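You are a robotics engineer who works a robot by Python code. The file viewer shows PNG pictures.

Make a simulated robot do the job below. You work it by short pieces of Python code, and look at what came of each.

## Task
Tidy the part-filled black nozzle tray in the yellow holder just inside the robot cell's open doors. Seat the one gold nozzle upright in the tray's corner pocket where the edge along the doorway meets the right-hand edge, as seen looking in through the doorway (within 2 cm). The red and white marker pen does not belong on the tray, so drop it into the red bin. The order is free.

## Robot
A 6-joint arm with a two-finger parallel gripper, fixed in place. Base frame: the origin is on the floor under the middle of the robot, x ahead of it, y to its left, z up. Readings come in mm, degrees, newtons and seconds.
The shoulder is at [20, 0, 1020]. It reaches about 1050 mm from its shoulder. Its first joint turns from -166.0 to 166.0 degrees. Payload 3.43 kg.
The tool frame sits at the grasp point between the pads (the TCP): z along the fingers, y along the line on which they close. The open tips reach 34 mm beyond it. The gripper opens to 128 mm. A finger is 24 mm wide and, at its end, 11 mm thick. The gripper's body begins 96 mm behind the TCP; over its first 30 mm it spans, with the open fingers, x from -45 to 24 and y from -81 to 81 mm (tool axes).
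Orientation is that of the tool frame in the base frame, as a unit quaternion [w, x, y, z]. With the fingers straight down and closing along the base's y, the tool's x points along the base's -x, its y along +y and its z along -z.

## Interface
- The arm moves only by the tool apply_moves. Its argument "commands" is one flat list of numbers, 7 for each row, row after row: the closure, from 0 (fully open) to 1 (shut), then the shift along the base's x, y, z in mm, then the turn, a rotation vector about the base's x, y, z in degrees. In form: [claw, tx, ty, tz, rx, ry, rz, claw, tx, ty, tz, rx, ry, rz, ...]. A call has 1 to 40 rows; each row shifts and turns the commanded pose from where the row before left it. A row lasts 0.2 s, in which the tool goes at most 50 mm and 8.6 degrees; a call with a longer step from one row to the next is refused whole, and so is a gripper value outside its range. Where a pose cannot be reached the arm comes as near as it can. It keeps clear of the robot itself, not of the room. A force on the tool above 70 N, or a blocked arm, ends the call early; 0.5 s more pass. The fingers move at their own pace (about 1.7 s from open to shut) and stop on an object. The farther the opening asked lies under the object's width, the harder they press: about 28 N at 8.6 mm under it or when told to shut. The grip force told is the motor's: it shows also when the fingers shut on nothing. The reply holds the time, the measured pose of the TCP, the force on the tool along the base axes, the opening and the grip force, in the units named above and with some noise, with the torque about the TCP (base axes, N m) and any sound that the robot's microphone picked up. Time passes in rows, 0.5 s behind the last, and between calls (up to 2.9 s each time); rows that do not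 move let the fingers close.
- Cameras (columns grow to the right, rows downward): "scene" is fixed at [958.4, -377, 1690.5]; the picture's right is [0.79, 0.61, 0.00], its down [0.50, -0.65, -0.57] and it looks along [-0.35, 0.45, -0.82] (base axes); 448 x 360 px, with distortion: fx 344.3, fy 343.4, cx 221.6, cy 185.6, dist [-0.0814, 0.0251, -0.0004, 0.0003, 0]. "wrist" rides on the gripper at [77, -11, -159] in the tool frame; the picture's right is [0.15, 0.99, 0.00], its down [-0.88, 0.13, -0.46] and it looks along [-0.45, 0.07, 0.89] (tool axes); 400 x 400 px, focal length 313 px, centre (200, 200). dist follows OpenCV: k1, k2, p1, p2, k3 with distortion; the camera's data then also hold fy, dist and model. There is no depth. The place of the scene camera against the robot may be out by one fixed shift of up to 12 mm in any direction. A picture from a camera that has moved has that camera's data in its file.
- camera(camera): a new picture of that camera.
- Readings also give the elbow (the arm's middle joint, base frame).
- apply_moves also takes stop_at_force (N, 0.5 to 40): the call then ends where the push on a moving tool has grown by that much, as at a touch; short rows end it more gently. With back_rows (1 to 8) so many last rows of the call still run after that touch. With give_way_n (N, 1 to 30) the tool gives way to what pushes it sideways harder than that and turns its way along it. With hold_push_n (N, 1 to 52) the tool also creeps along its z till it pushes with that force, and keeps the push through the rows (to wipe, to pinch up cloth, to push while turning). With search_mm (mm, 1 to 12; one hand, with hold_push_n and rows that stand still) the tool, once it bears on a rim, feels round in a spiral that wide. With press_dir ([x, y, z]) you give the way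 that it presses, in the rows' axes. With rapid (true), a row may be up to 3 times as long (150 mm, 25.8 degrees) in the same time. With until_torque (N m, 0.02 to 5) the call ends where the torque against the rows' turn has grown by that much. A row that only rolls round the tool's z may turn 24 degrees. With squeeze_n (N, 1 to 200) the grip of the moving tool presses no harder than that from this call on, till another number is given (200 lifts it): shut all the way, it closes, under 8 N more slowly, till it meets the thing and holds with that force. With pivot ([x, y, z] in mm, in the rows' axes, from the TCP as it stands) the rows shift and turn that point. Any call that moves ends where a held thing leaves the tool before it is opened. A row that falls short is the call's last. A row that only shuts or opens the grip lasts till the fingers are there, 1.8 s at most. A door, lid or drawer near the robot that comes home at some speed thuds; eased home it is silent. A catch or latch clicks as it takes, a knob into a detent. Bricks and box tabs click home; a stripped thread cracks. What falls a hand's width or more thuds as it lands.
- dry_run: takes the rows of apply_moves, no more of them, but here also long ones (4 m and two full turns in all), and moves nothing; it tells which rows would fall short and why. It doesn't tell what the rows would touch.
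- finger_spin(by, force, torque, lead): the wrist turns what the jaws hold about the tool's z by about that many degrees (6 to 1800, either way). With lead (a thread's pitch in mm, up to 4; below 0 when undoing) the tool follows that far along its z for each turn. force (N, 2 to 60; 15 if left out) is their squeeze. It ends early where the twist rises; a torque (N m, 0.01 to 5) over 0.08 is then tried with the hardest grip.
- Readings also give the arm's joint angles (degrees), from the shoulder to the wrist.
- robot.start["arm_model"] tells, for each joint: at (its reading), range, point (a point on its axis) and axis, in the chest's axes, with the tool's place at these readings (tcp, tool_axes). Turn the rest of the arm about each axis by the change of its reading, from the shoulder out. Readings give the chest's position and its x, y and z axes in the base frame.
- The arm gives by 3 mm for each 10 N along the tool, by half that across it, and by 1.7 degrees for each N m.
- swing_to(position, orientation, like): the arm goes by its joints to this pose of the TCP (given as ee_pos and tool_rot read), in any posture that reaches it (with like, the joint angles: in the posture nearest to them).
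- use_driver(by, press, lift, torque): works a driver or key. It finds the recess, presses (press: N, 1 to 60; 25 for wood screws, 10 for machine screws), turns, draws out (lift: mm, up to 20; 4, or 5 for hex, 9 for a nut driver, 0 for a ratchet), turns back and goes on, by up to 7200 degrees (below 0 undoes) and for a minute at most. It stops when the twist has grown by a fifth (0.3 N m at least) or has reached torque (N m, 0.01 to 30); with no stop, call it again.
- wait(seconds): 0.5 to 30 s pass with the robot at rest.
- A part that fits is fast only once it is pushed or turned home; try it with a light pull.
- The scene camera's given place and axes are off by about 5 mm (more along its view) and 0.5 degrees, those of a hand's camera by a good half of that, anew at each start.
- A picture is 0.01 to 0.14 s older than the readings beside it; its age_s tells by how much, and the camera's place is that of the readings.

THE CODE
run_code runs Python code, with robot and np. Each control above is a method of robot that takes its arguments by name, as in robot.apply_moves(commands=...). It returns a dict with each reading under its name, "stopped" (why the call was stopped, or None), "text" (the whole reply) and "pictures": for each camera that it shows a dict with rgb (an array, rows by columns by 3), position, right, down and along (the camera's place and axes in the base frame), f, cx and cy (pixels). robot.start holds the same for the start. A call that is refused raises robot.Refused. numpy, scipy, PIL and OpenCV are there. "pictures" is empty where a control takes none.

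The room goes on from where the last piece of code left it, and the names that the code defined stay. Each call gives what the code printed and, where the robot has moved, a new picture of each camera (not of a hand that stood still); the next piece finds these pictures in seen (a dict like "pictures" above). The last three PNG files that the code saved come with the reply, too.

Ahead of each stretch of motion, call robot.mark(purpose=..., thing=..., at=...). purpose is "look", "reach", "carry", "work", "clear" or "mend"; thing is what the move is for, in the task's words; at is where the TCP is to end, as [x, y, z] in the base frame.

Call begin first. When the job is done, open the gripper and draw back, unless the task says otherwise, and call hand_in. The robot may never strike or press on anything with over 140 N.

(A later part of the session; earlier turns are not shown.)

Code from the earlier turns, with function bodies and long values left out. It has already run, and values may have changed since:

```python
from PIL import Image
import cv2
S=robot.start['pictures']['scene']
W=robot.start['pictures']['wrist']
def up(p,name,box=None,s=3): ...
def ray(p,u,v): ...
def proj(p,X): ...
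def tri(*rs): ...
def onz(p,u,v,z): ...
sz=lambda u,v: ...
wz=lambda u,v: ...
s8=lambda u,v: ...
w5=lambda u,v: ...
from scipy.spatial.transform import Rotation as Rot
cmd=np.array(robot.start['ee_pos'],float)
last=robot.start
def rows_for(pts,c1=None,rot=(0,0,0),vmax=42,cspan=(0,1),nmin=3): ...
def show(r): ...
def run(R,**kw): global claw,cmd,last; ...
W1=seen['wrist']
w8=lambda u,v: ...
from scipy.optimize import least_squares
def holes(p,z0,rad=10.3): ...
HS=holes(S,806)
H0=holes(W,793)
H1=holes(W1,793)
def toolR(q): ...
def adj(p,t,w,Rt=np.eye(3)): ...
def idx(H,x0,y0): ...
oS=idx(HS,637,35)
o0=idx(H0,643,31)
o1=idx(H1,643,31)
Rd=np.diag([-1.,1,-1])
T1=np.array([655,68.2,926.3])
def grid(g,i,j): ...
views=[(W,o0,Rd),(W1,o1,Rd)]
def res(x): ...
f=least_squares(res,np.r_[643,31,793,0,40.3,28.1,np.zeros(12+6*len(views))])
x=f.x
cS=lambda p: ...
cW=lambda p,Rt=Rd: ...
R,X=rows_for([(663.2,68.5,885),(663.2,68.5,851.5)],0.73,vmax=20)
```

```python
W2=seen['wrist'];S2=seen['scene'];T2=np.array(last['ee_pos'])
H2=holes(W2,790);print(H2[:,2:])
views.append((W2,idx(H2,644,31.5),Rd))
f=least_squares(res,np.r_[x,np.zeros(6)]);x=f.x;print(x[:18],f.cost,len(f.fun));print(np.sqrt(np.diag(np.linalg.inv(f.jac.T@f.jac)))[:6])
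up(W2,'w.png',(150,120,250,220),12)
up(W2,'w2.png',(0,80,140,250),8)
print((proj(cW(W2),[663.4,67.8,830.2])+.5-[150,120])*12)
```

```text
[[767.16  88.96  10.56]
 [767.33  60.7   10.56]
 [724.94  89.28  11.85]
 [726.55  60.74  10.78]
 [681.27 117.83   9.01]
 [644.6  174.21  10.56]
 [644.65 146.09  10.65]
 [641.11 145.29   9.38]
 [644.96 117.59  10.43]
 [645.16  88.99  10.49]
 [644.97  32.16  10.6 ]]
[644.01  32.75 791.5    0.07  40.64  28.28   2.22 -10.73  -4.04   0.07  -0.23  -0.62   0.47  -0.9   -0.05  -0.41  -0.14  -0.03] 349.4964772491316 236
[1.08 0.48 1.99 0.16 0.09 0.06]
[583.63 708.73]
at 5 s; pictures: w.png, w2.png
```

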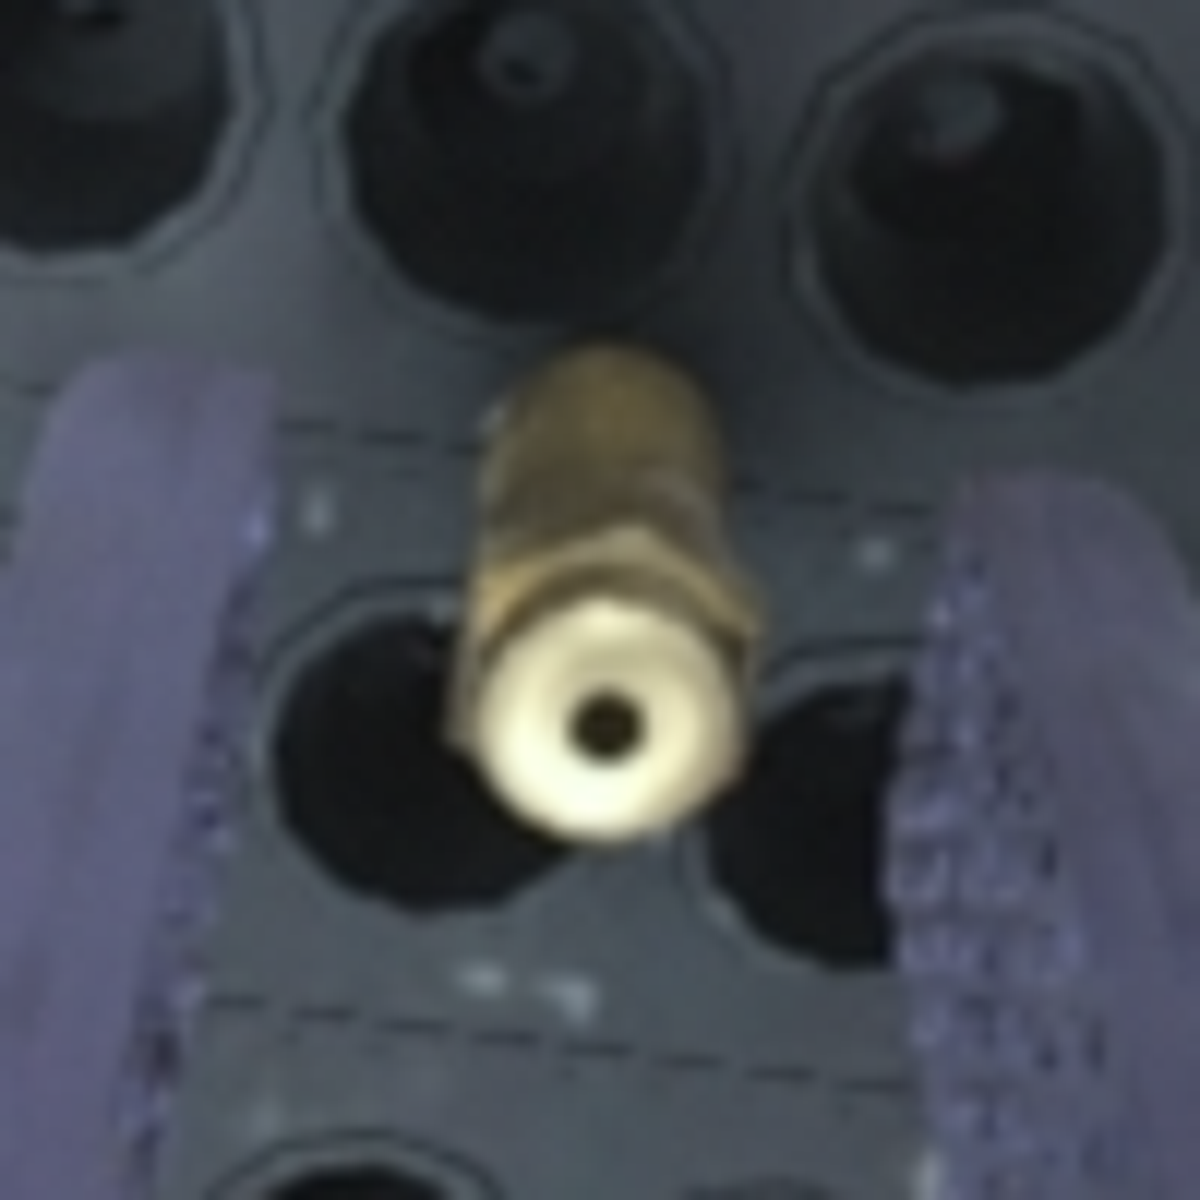

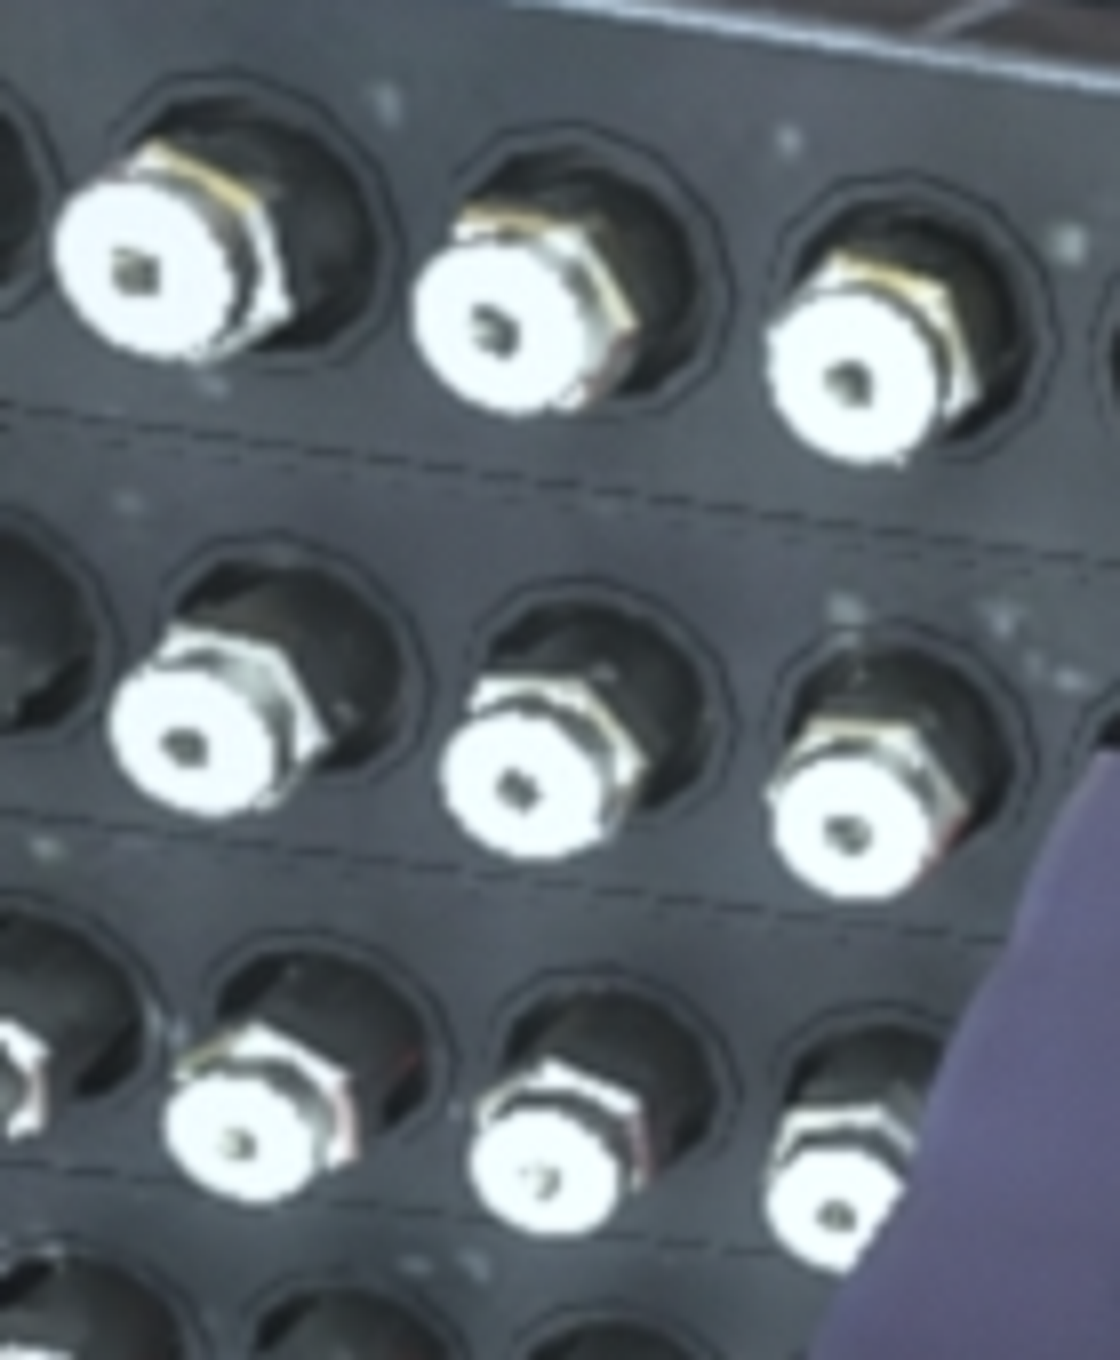

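```python
views[-1]=(W2,idx(H2[H2[:,4]>10],644,31.5),Rd)
f=least_squares(res,x);x=f.x;print(x,f.cost,len(f.fun))
print('gold top',tri(ray(cS(S),*s8(745,224)),ray(cW(W),*w5(450,323)),ray(cW(W1),*w8(620,508)),ray(cW(W2),150+606/12-.5,120+727/12-.5)))
robot.mark(purpose='reach',thing='gold nozzle',at=[663,68,852])
r=run([[1,0,0,0,0,0,0]])
up(r['pictures']['wrist'],'w.png',(150,120,250,220),10) if r['pictures'] else None
```

```text
[644.73  32.42 791.24   0.09  40.73  28.31   4.45 -10.23  -2.29  -0.02  -0.19  -0.59   0.81  -0.48   0.1   -0.26  -0.26  -0.12  -0.06  -0.02  -0.1
  -0.01   0.03   0.02   0.12   0.39   0.24   0.06  -0.05   0.03  -0.06  -0.36  -0.13  -0.04   0.    -0.04] 27.54615200397576 232
gold top (array([663.5,  68.5, 831.4]), [0.0, 0.2, 0.8, 0.6])
{'stopped': None, 'time_s': 6.0, 'ee_pos': [663.5, 67.4, 852.9], 'tool_rot': [0.0, -0.001, 1.0, -0.001], 'force': [-0.3, -1.2, 1.2], 'torque': [-0.01, -0.01, 0.01], 'grip_width': 14.4, 'grip_force': 27.9}
at 6 s; pictures: scene, wrist
```

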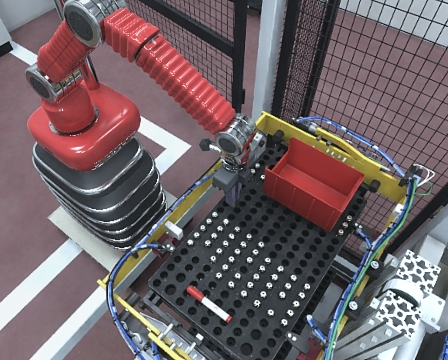

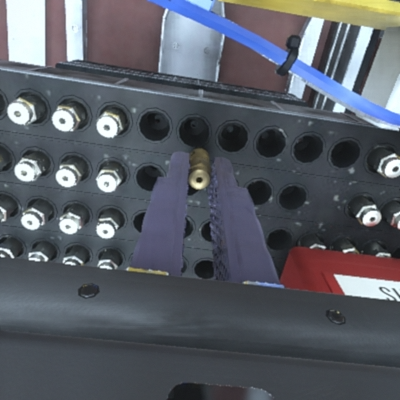

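```python
W3=seen['wrist']
for z in(820,850,880): print(z,[onz(cS(S),*s8(*a),z) for a in[(230,405),(335,480),(305,520)]], [onz(cS(S),*sz(*a),z) for a in [(140,600),(40,720),(60,880),(0,735)]])
print(grid(x,0,-10))
robot.mark(purpose='carry',thing='gold nozzle',at=[645,-251,830])
R,X=rows_for([(663.2,68.5,925),(655,-100,930),(645,-250.5,925),(645,-250.5,880)],1,vmax=40)
print(X)
r=run(R)
```

```text
820 [array([557.5, -98.9, 820. ]), array([607.1, -99. , 820. ]), array([ 608.9, -117.3,  820. ])] [array([ 544.9, -223.3,  820. ]), array([ 552.8, -324.2,  820. ]), array([ 637.3, -387.3,  820. ]), array([ 539.5, -347.3,  820. ])]
850 [array([ 571.5, -108.9,  850. ]), array([ 619.4, -109. ,  850. ]), array([ 621.2, -126.6,  850. ])] [array([ 559.3, -228.9,  850. ]), array([ 567. , -326.3,  850. ]), array([ 648.6, -387.3,  850. ]), array([ 554.1, -348.6,  850. ])]
880 [array([ 585.5, -118.9,  880. ]), array([ 631.7, -118.9,  880. ]), array([ 633.4, -135.9,  880. ])] [array([ 573.7, -234.6,  880. ]), array([ 581.1, -328.5,  880. ]), array([ 659.8, -387.3,  880. ]), array([ 568.7, -350. ,  880. ])]
[ 645.15 -250.64  791.24]
[[ 663.2    68.5   851.5 ]
 [ 663.2    68.5   860.56]
 [ 663.18   68.05  882.55]
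 [ 662.48   53.62  912.89]
 [ 660.7    17.03  924.82]
 [ 658.81  -21.62  927.67]
 [ 656.83  -60.4   928.48]
 [ 654.69  -99.17  928.75]
 [ 652.39 -137.93  928.42]
 [ 649.91 -176.68  927.45]
 [ 647.34 -215.24  923.93]
 [ 645.27 -246.44  910.31]
 [ 645.   -250.5   889.06]
 [ 645.   -250.5   880.  ]]
{'stopped': None, 'time_s': 9.0, 'ee_pos': [644.2, -249.8, 881.2], 'tool_rot': [0.0, -0.001, 1.0, -0.001], 'force': [-0.4, 0.5, -1.3], 'torque': [-0.02, -0.01, -0.04], 'grip_width': 14.4, 'grip_force': 28.4}
at 9 s; pictures: scene, wrist
```

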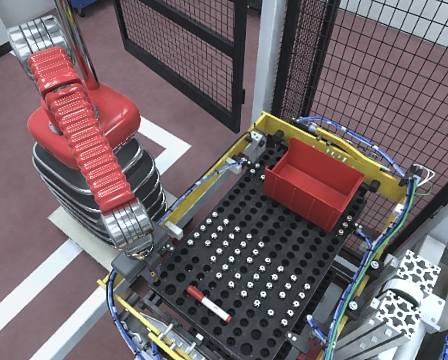

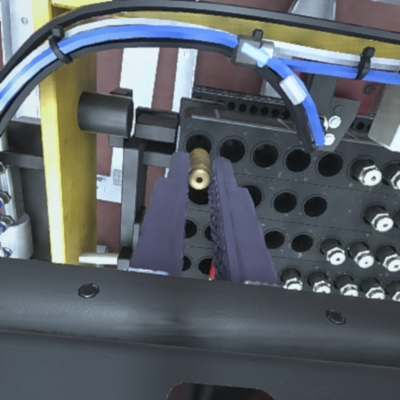

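```python
W4=seen['wrist'];S4=seen['scene'];T4=np.array(last['ee_pos'])
H4=holes(cW(W4),x[2]);print(H4[:,2:]);print([grid(x,0,j) for j in(-10,-9,-8,-7,-6)])
box=(160,115,290,215);k=10
im=np.array(Image.fromarray(W4['rgb']).crop(box).resize(((box[2]-box[0])*k,(box[3]-box[1])*k),Image.BICUBIC))
im=(255*(im/255.)**.65).astype(np.uint8)
def circ(im,p,c,r,col,box,k):
    for a in np.linspace(0,2*np.pi,24,endpoint=False):
        q=((proj(p,np.array(c)+[r*np.cos(a),r*np.sin(a),0])+.5-box[:2])*k);cv2.circle(im,(int(q[0]),int(q[1])),2,col,-1)
for j in(-10,-9,-8): circ(im,cW(W4),grid(x,0,j),10.5,(0,255,0),box,k)
Image.fromarray(im).save('w.png')
up(W3,'w2.png',box,k)
```

```text
[[ 684.43 -137.34   10.63]
 [ 684.54 -165.41   10.67]
 [ 643.59 -137.39   10.8 ]
 [ 644.05 -193.69   10.27]]
[array([ 645.15, -250.64,  791.24]), array([ 645.11, -222.34,  791.24]), array([ 645.07, -194.03,  791.24]), array([ 645.02, -165.72,  791.24]), array([ 644.98, -137.42,  791.24])]
at 9 s; pictures: w.png, w2.png
```

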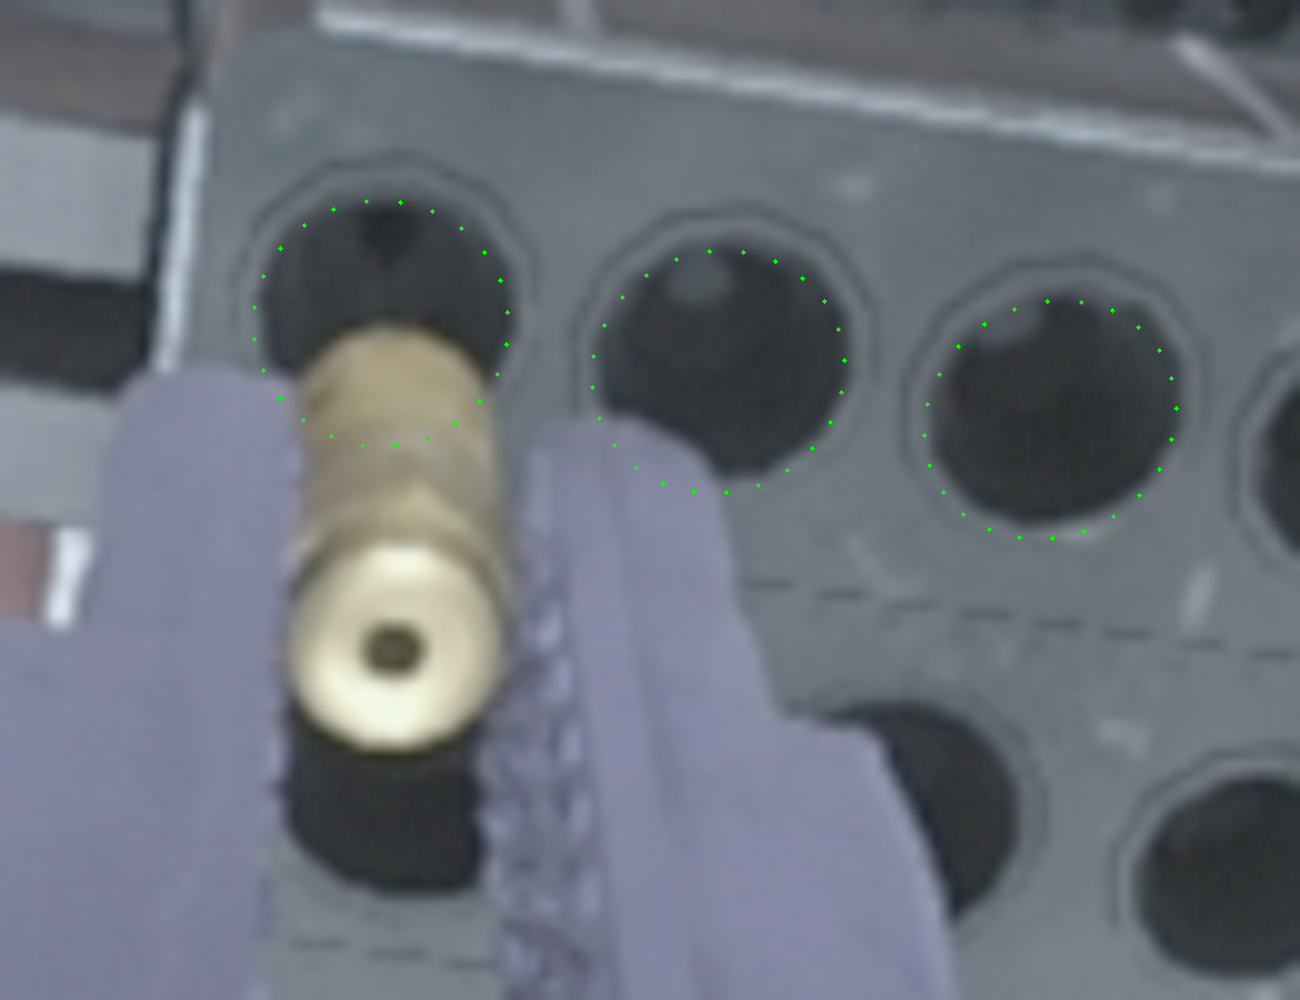

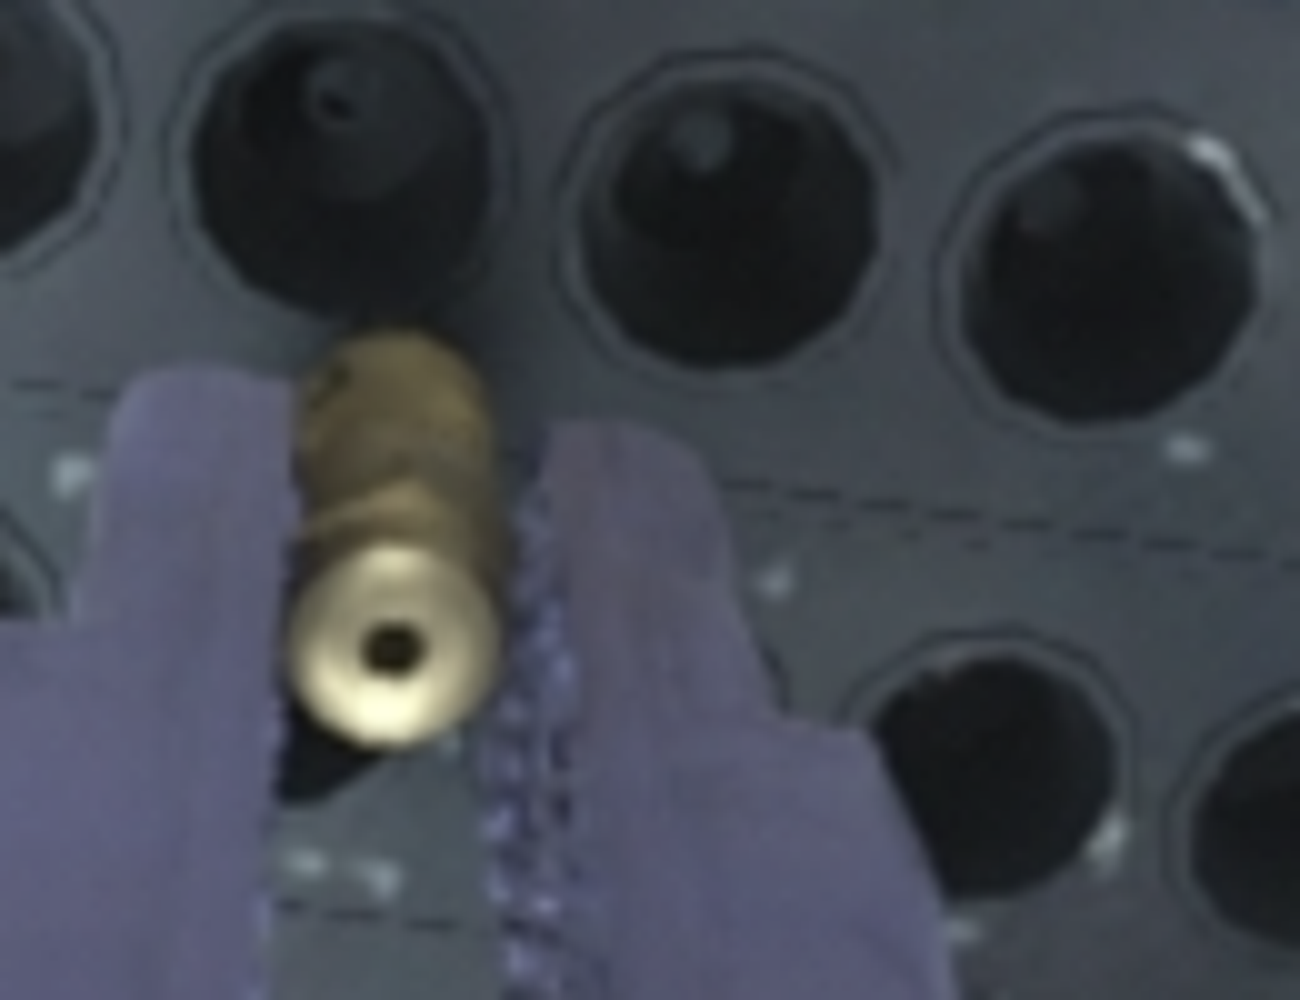

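```python
print(onz(cW(W4),160+39.4-.5,115+64.9-.5,T4[2]-21.5),onz(cW(W4),160+39.7-.5,115+42.3-.5,T4[2]-61.7),onz(cW(W4),160+38.8-.5,115+30.4-.5,x[2]))
robot.mark(purpose='carry',thing='gold nozzle',at=[644,-250,828])
R=[[1,-.2,-.1,-5,0,0,0]]*2+[[1,0,0,-5,0,0,0]]*6+[[1,0,0,-4,0,0,0],[1,0,0,-3,0,0,0]]+[[1,0,0,-2,0,0,0]]*3+[[1,0,0,-1,0,0,0]]
r=run(R,stop_at_force=4)
print(r['text'])
```

```text
[ 644.  -249.8  859.7] [ 643.3 -249.7  819.5] [ 643.2 -250.4  791.2]
{'stopped': "stopped in row 14: the force on the tool changed by as much as was asked; the commanded pose now lies on the row's line, as far along as the tool got", 'time_s': 12.3, 'ee_pos': [645.2, -250.6, 830.8], 'tool_rot': [0.0, -0.001, 1.0, -0.001], 'force': [-0.3, 0.1, 0.6], 'torque': [0.05, 0.01, 0.03], 'grip_width': 14.4, 'grip_force': 28.3}
time_s: 12.3
ee_pos: [645.2, -250.6, 830.8]
tool_rot: [0.0, -0.001, 1.0, -0.001]
force: [-0.3, 0.1, 0.6]
torque: [0.05, 0.01, 0.03]
grip_width: 14.4
grip_force: 28.3
joint angles: [21.9, 45.9, 0.0, 77.0, 0.0, 57.0, -22.0]
elbow: [309.9, -115.1, 1268.5]
joints allow a turn about the tool's z of: [190.0, -150.0]
chest position: [1.0, 0.7, 1018.3]
chest axes: [[1.0, -0.0001, -0.0004], [0.0001, 1.0, 0.0], [0.0004, 0.0, 1.0]]
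stopped in row 14: the force on the tool changed by as much as was asked; the commanded pose now lies on the row's line, as far along as the tool got
at 12 s; pictures: scene, wrist
```

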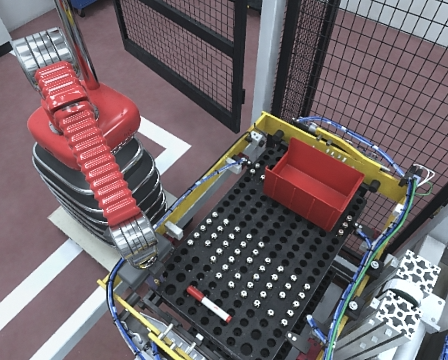

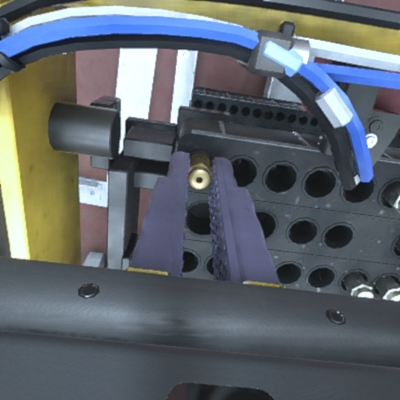

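```python
W5=seen['wrist']
im=np.array(Image.fromarray(W5['rgb']).crop(box).resize((1300,1000),Image.BICUBIC));Image.fromarray((255*(im/255.)**.65).astype(np.uint8)).save('w.png')
for n,a in [('cap end',(388,942)),('cap/body',(502,1035)),('end',(720,1202)),('side a',(578,1122)),('side b',(615,1085)),('cap a',(420,1005)),('cap b',(460,962))]:
    print(n,onz(cS(S),*s8(*a),x[2]+9))
for a in [(667,265),(766,150),(1057,300),(970,447)]: print(onz(cS(S),*sz(*a),936))
for a in [(655,370),(918,526)]: print(onz(cS(S),*sz(*a),791))
up(seen['scene'],'s.png',(165,260,265,340),10)
up(seen['scene'],'s2.png',(240,110,400,250),7)
```

```text
cap end [ 723.2 -211.1  800.2]
cap/body [ 772.  -212.5  800.2]
end [ 858.9 -212.6  800.2]
side a [ 808.4 -219.7  800.2]
side b [ 810.7 -203.3  800.2]
cap a [ 744.8 -220.9  800.2]
cap b [ 746.1 -202.1  800.2]
[713.2 153.2 936. ]
[713.5 288.1 936. ]
[944.4 290.5 936. ]
[947.1 146.7 936. ]
[713.8 164.1 791. ]
[942.9 165.3 791. ]
at 12 s; pictures: w.png, s.png, s2.png
```

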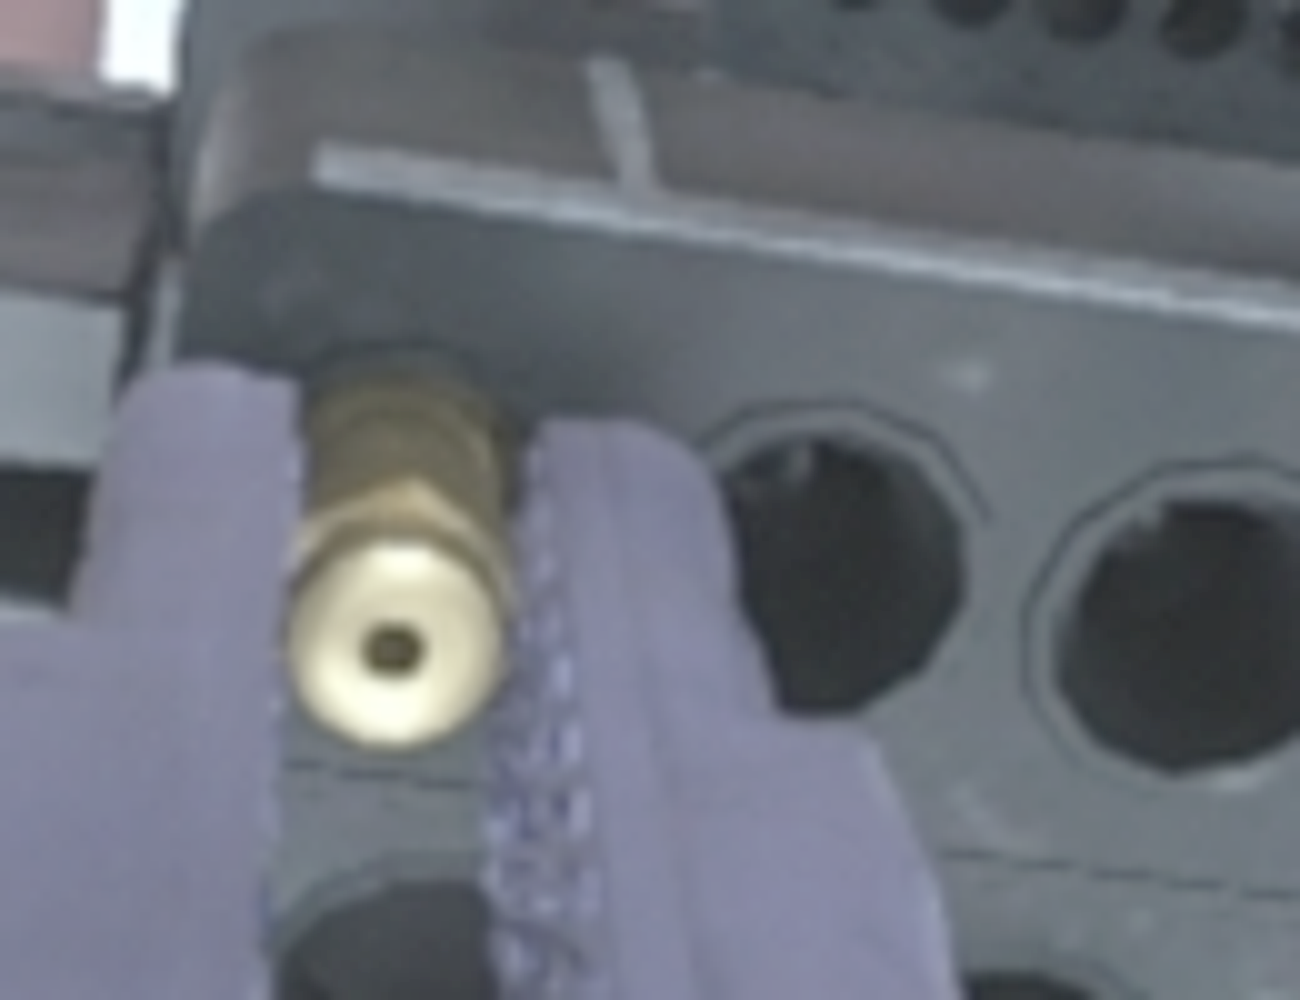

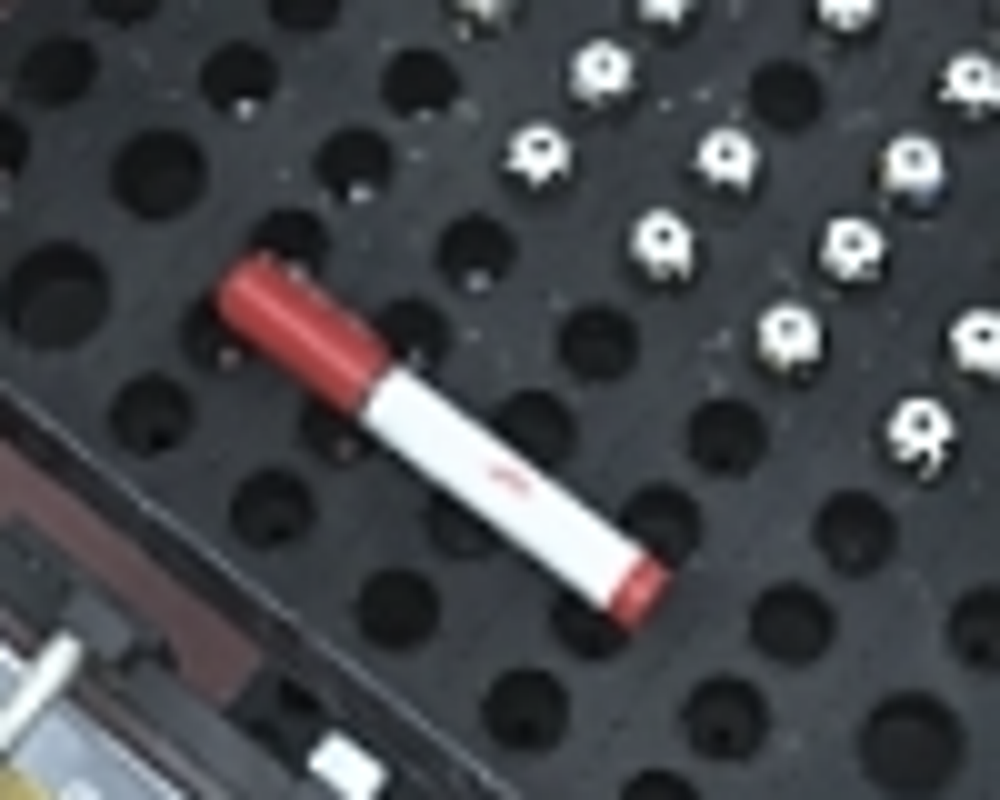

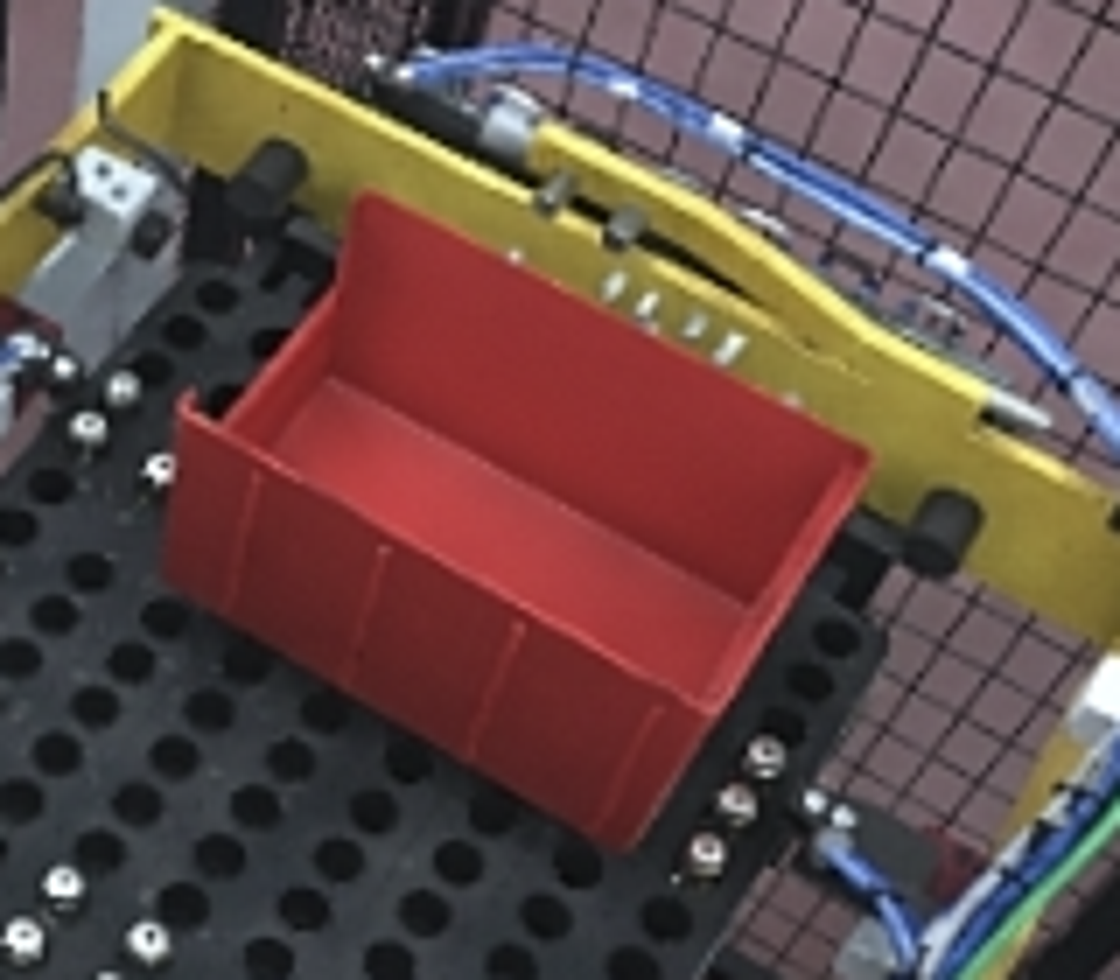

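```python
up(W4,'w.png',(40,70,200,280),6);up(W5,'w2.png',(40,70,200,280),6)
for z in (770,780,790,800): print(z,onz(cW(W4),160+10-.5,115+26.8-.5,z),onz(cW(W5),160+9-.5,115+46.8-.5,z))
up(S,'s.png',(90,260,230,360),8)
```

```text
770 [ 650.4 -275.2  770. ] [ 652.3 -272.9  770. ]
780 [ 647.2 -274.7  780. ] [ 648.4 -272.4  780. ]
790 [ 644.1 -274.2  790. ] [ 644.6 -272.   790. ]
800 [ 641.  -273.7  800. ] [ 640.8 -271.5  800. ]
at 12 s; pictures: w.png, w2.png, s.png
```

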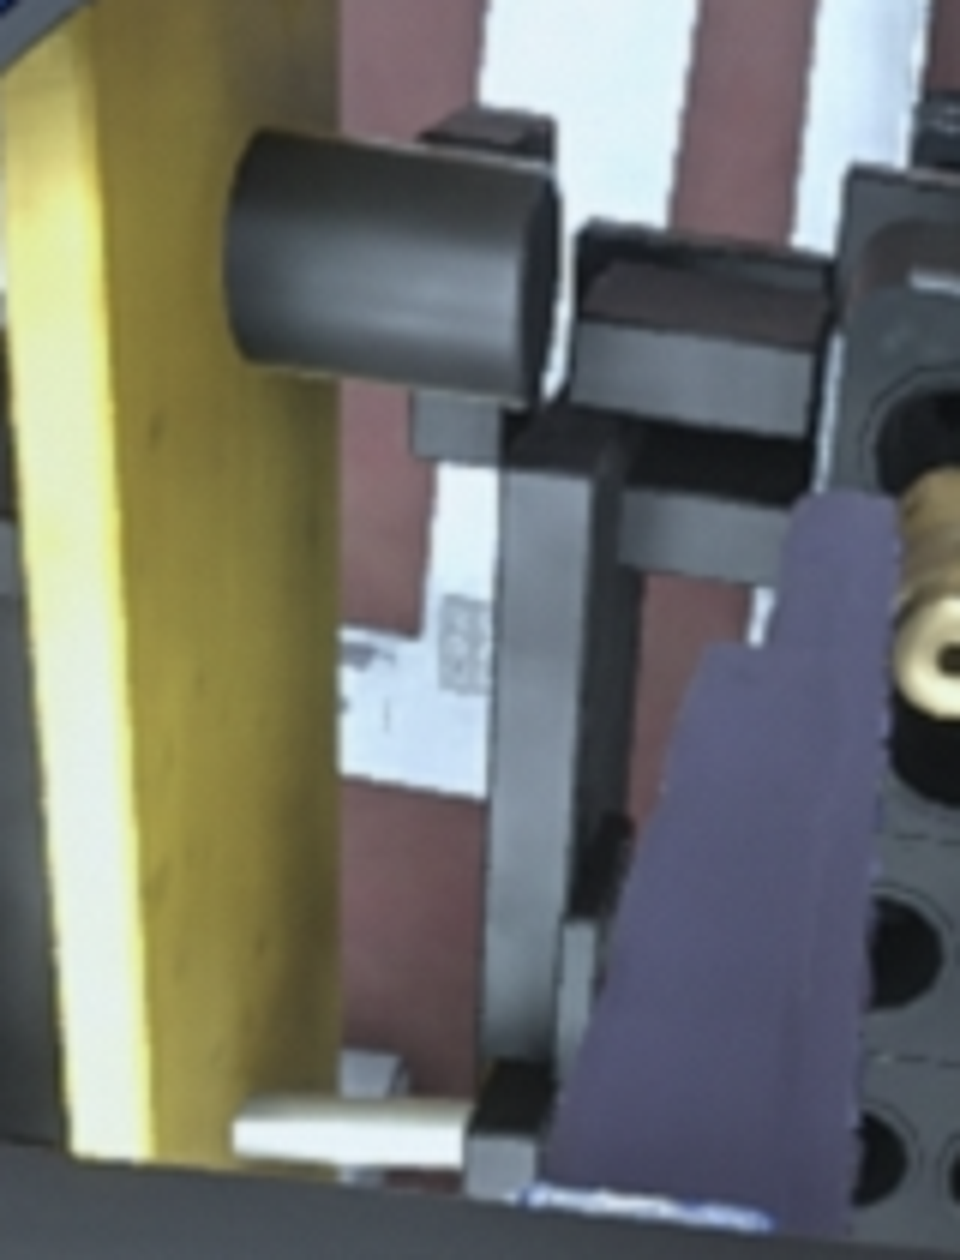

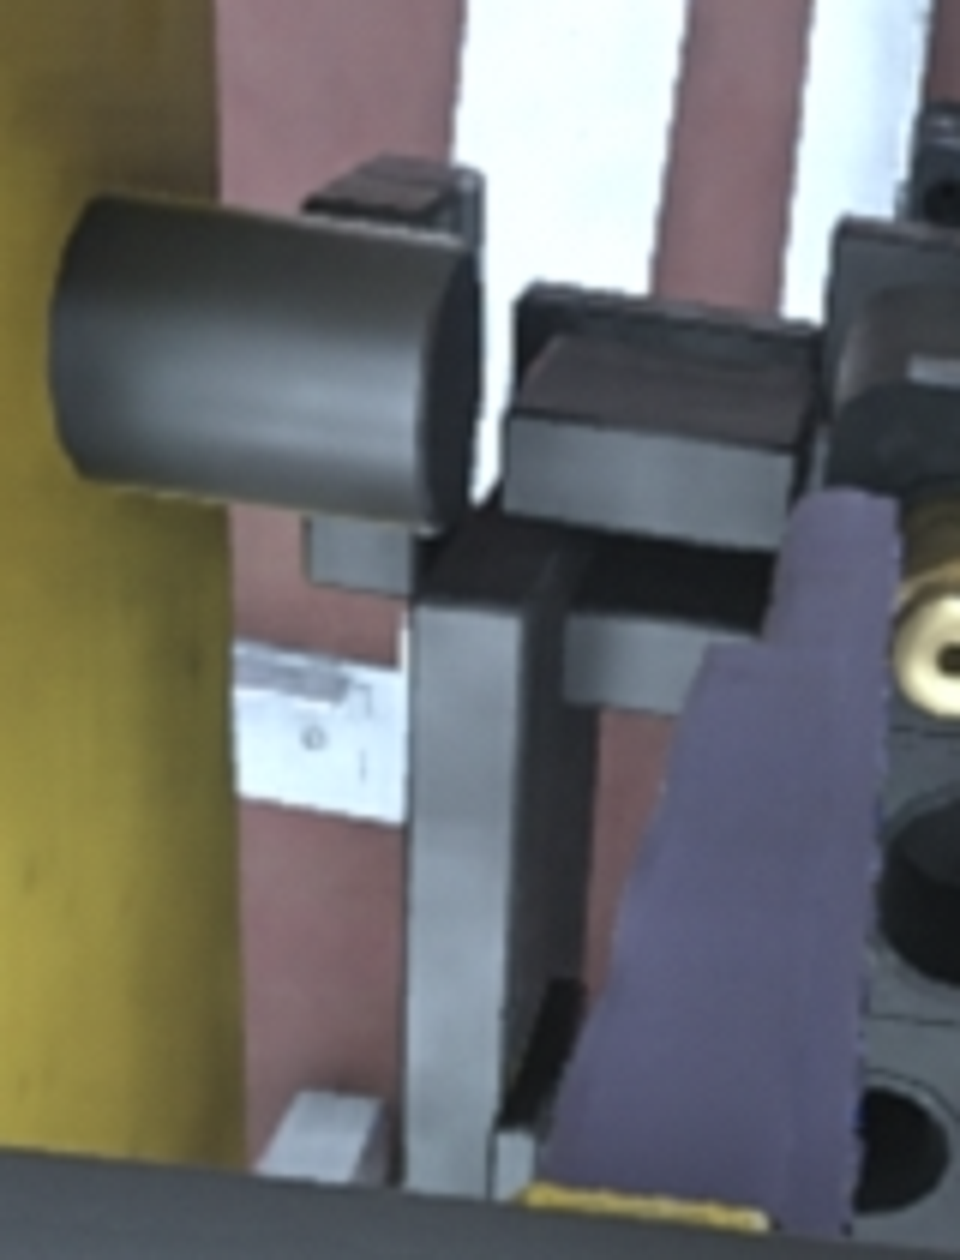

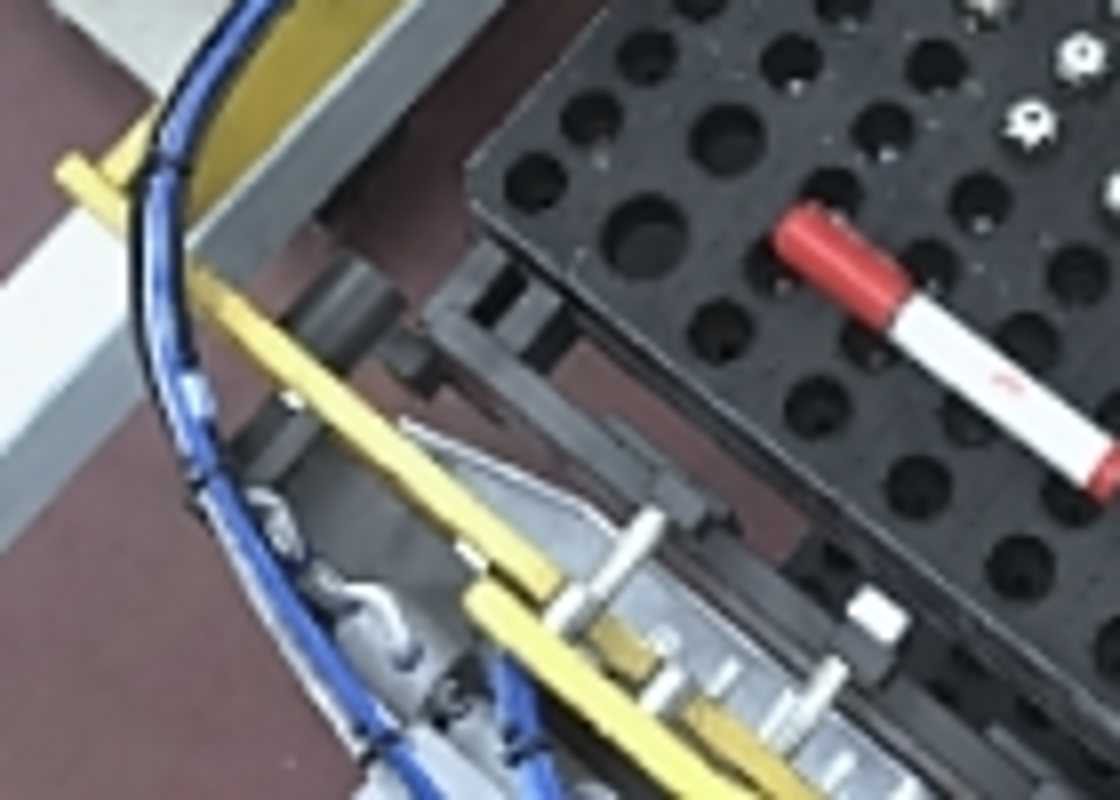

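```python
w6=lambda u,v:(40+u/6-.5,70+v/6-.5)
zs=[]
for a,b in [((577,320),(511,414)),((815,350),(795,452)),((622,484),(569,610)),((592,478),(523,612))]:
    t=tri(ray(cW(W4),*w6(*a)),ray(cW(W5),*w6(*b)));print(t);zs.append(t[0][2])
print(tri(ray(cW(W4),*w6(622,484)),ray(cW(W5),*w6(569,610)),ray(cS(S),90+495/8-.5,260+328/8-.5)))
if max(zs[:3])<794:
    robot.mark(purpose='clear',thing='gold nozzle',at=[645,-251,870])
    run([[0.78,0,0,0,0,0,0]])
    robot.mark(purpose='reach',thing='red and white marker pen',at=[791,-212,828])
    R,X=rows_for([(cmd[0],cmd[1],905),(720,-232,910),(790.5,-212,905),(790.5,-212,872)],0.68,vmax=32,cspan=(.25,.8))
    print(X);r=run(R)
```

```text
(array([ 633.9, -302.8,  787.3]), [0.2, 0.2])
(array([ 630.5, -270.5,  796.9]), [0.1, 0.1])
(array([ 654. , -294.4,  792.8]), [0.3, 0.3])
(array([ 647.8, -296.3,  809.3]), [0.0, 0.0])
(array([ 661.4, -295.5,  775.4]), [2.0, 1.4, 3.1])
at 12 s; pictures: none, as the robot has not moved
```

```python
bx=(130,275,180,325);k=20
im=np.array(Image.fromarray(S['rgb']).crop(bx).resize((1000,1000),Image.BICUBIC));im=(255*(im/255.)**.7).astype(np.uint8)
for a,col in [((511,414),(255,0,0)),((795,452),(0,255,0)),((569,610),(255,255,0)),((523,612),(0,255,255))]:
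    for z in(760,770,780,790,800):
        q=(proj(cS(S),onz(cW(W5),*w6(*a),z))+.5-bx[:2])*k;cv2.circle(im,(int(q[0]),int(q[1])),4,col,-1);cv2.putText(im,str(z),(int(q[0])+6,int(q[1])+4),0,.45,col,1)
Image.fromarray(im).save('s.png')
```

```text
at 12 s; pictures: s.png
```

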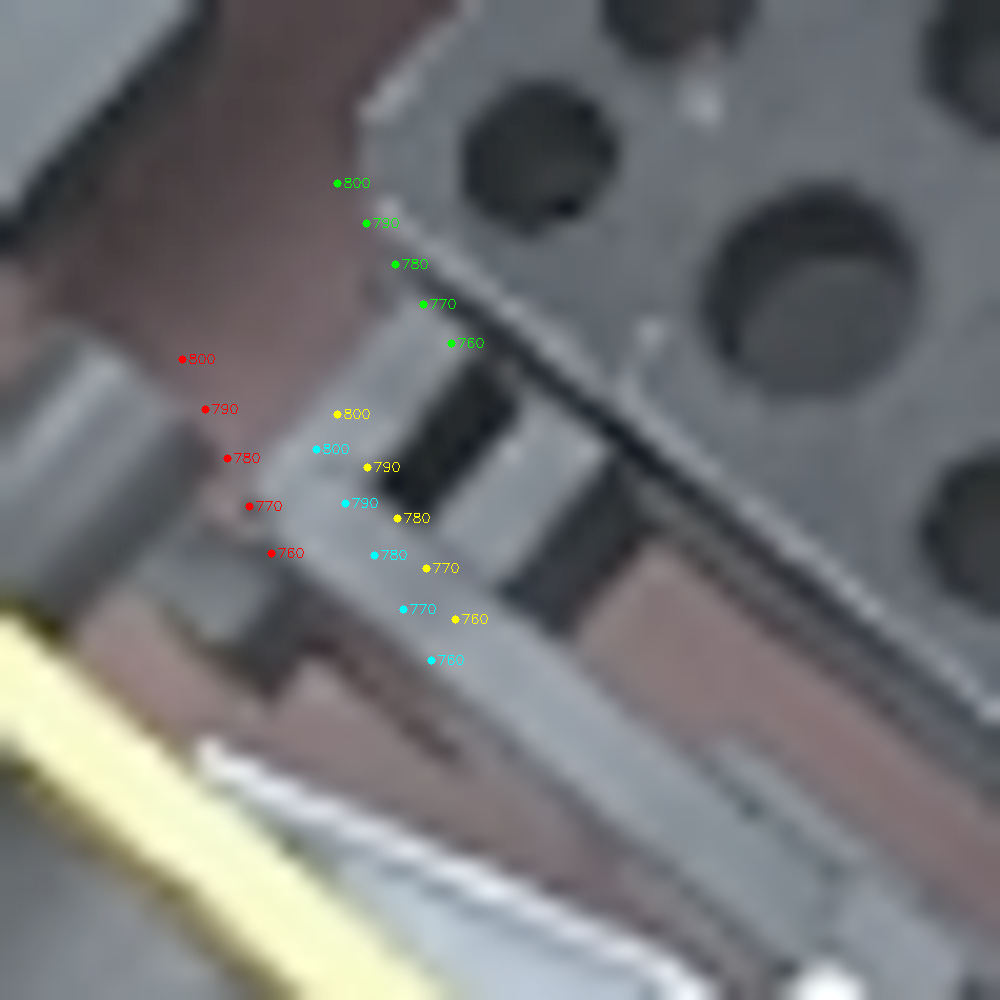

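```python
robot.mark(purpose='clear',thing='gold nozzle',at=[645,-251,831])
run([[0.76,0,0,0,0,0,0]])
robot.mark(purpose='reach',thing='red and white marker pen',at=[791,-212,828])
R,X=rows_for([(cmd[0],cmd[1],895),(720,-232,900),(790.5,-212,895),(790.5,-212,865)],0.68,vmax=32,cspan=(.25,.8))
print(X);r=run(R)
```

```text
{'stopped': None, 'time_s': 13.3, 'ee_pos': [644.0, -251.3, 830.4], 'tool_rot': [0.0, -0.001, 1.0, -0.001], 'force': [0.8, 0.1, 0.5], 'torque': [0.01, 0.0, -0.02], 'grip_width': 30.6, 'grip_force': 0.0}
[[ 645.2  -250.6   830.8 ]
 [ 645.2  -250.6   837.87]
 [ 645.31 -250.57  855.04]
 [ 650.06 -249.39  881.59]
 [ 674.43 -243.33  896.53]
 [ 703.73 -235.95  898.52]
 [ 733.01 -228.18  898.57]
 [ 762.13 -220.05  896.86]
 [ 786.54 -213.12  888.27]
 [ 790.5  -212.    872.07]
 [ 790.5  -212.    865.  ]]
{'stopped': None, 'time_s': 16.3, 'ee_pos': [790.9, -209.5, 865.1], 'tool_rot': [-0.001, -0.001, 1.0, -0.001], 'force': [0.0, 1.1, -0.2], 'torque': [-0.02, 0.02, 0.02], 'grip_width': 40.7, 'grip_force': 0.1}
at 16 s; pictures: scene, wrist
```

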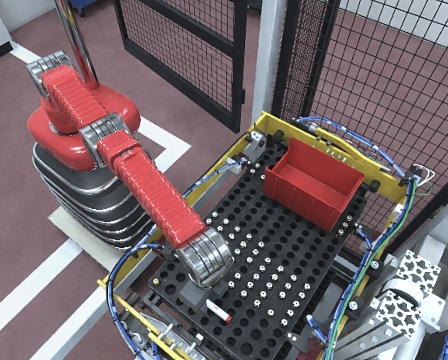

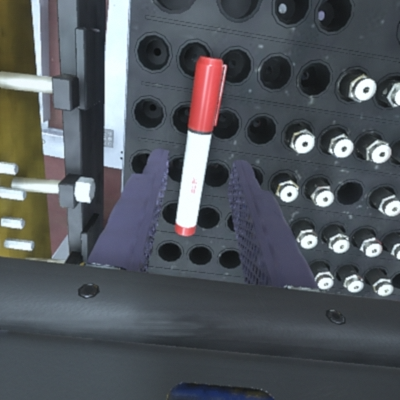

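```python
W6=seen['wrist'];S6=seen['scene']
up(S6,'s.png',(135,245,205,305),14)
up(W6,'w.png',(130,40,280,250),6)
for a in [(210,58),(200,131),(188,131),(212,134),(176,224),(196,227),(185,235)]: print(onz(cW(W6),*a,800))
print((proj(cS(S6),[644.5,-250.6,808.5])+.5-[135,245])*14)
```

```text
[ 721.8 -213.2  800. ]
[ 770.5 -212.4  800. ]
[ 771.8 -221.1  800. ]
[ 771.4 -203.5  800. ]
[ 851.6 -220.6  800. ]
[ 852.1 -203.5  800. ]
[ 861.4 -211.7  800. ]
[288.84 499.07]
at 16 s; pictures: s.png, w.png
```

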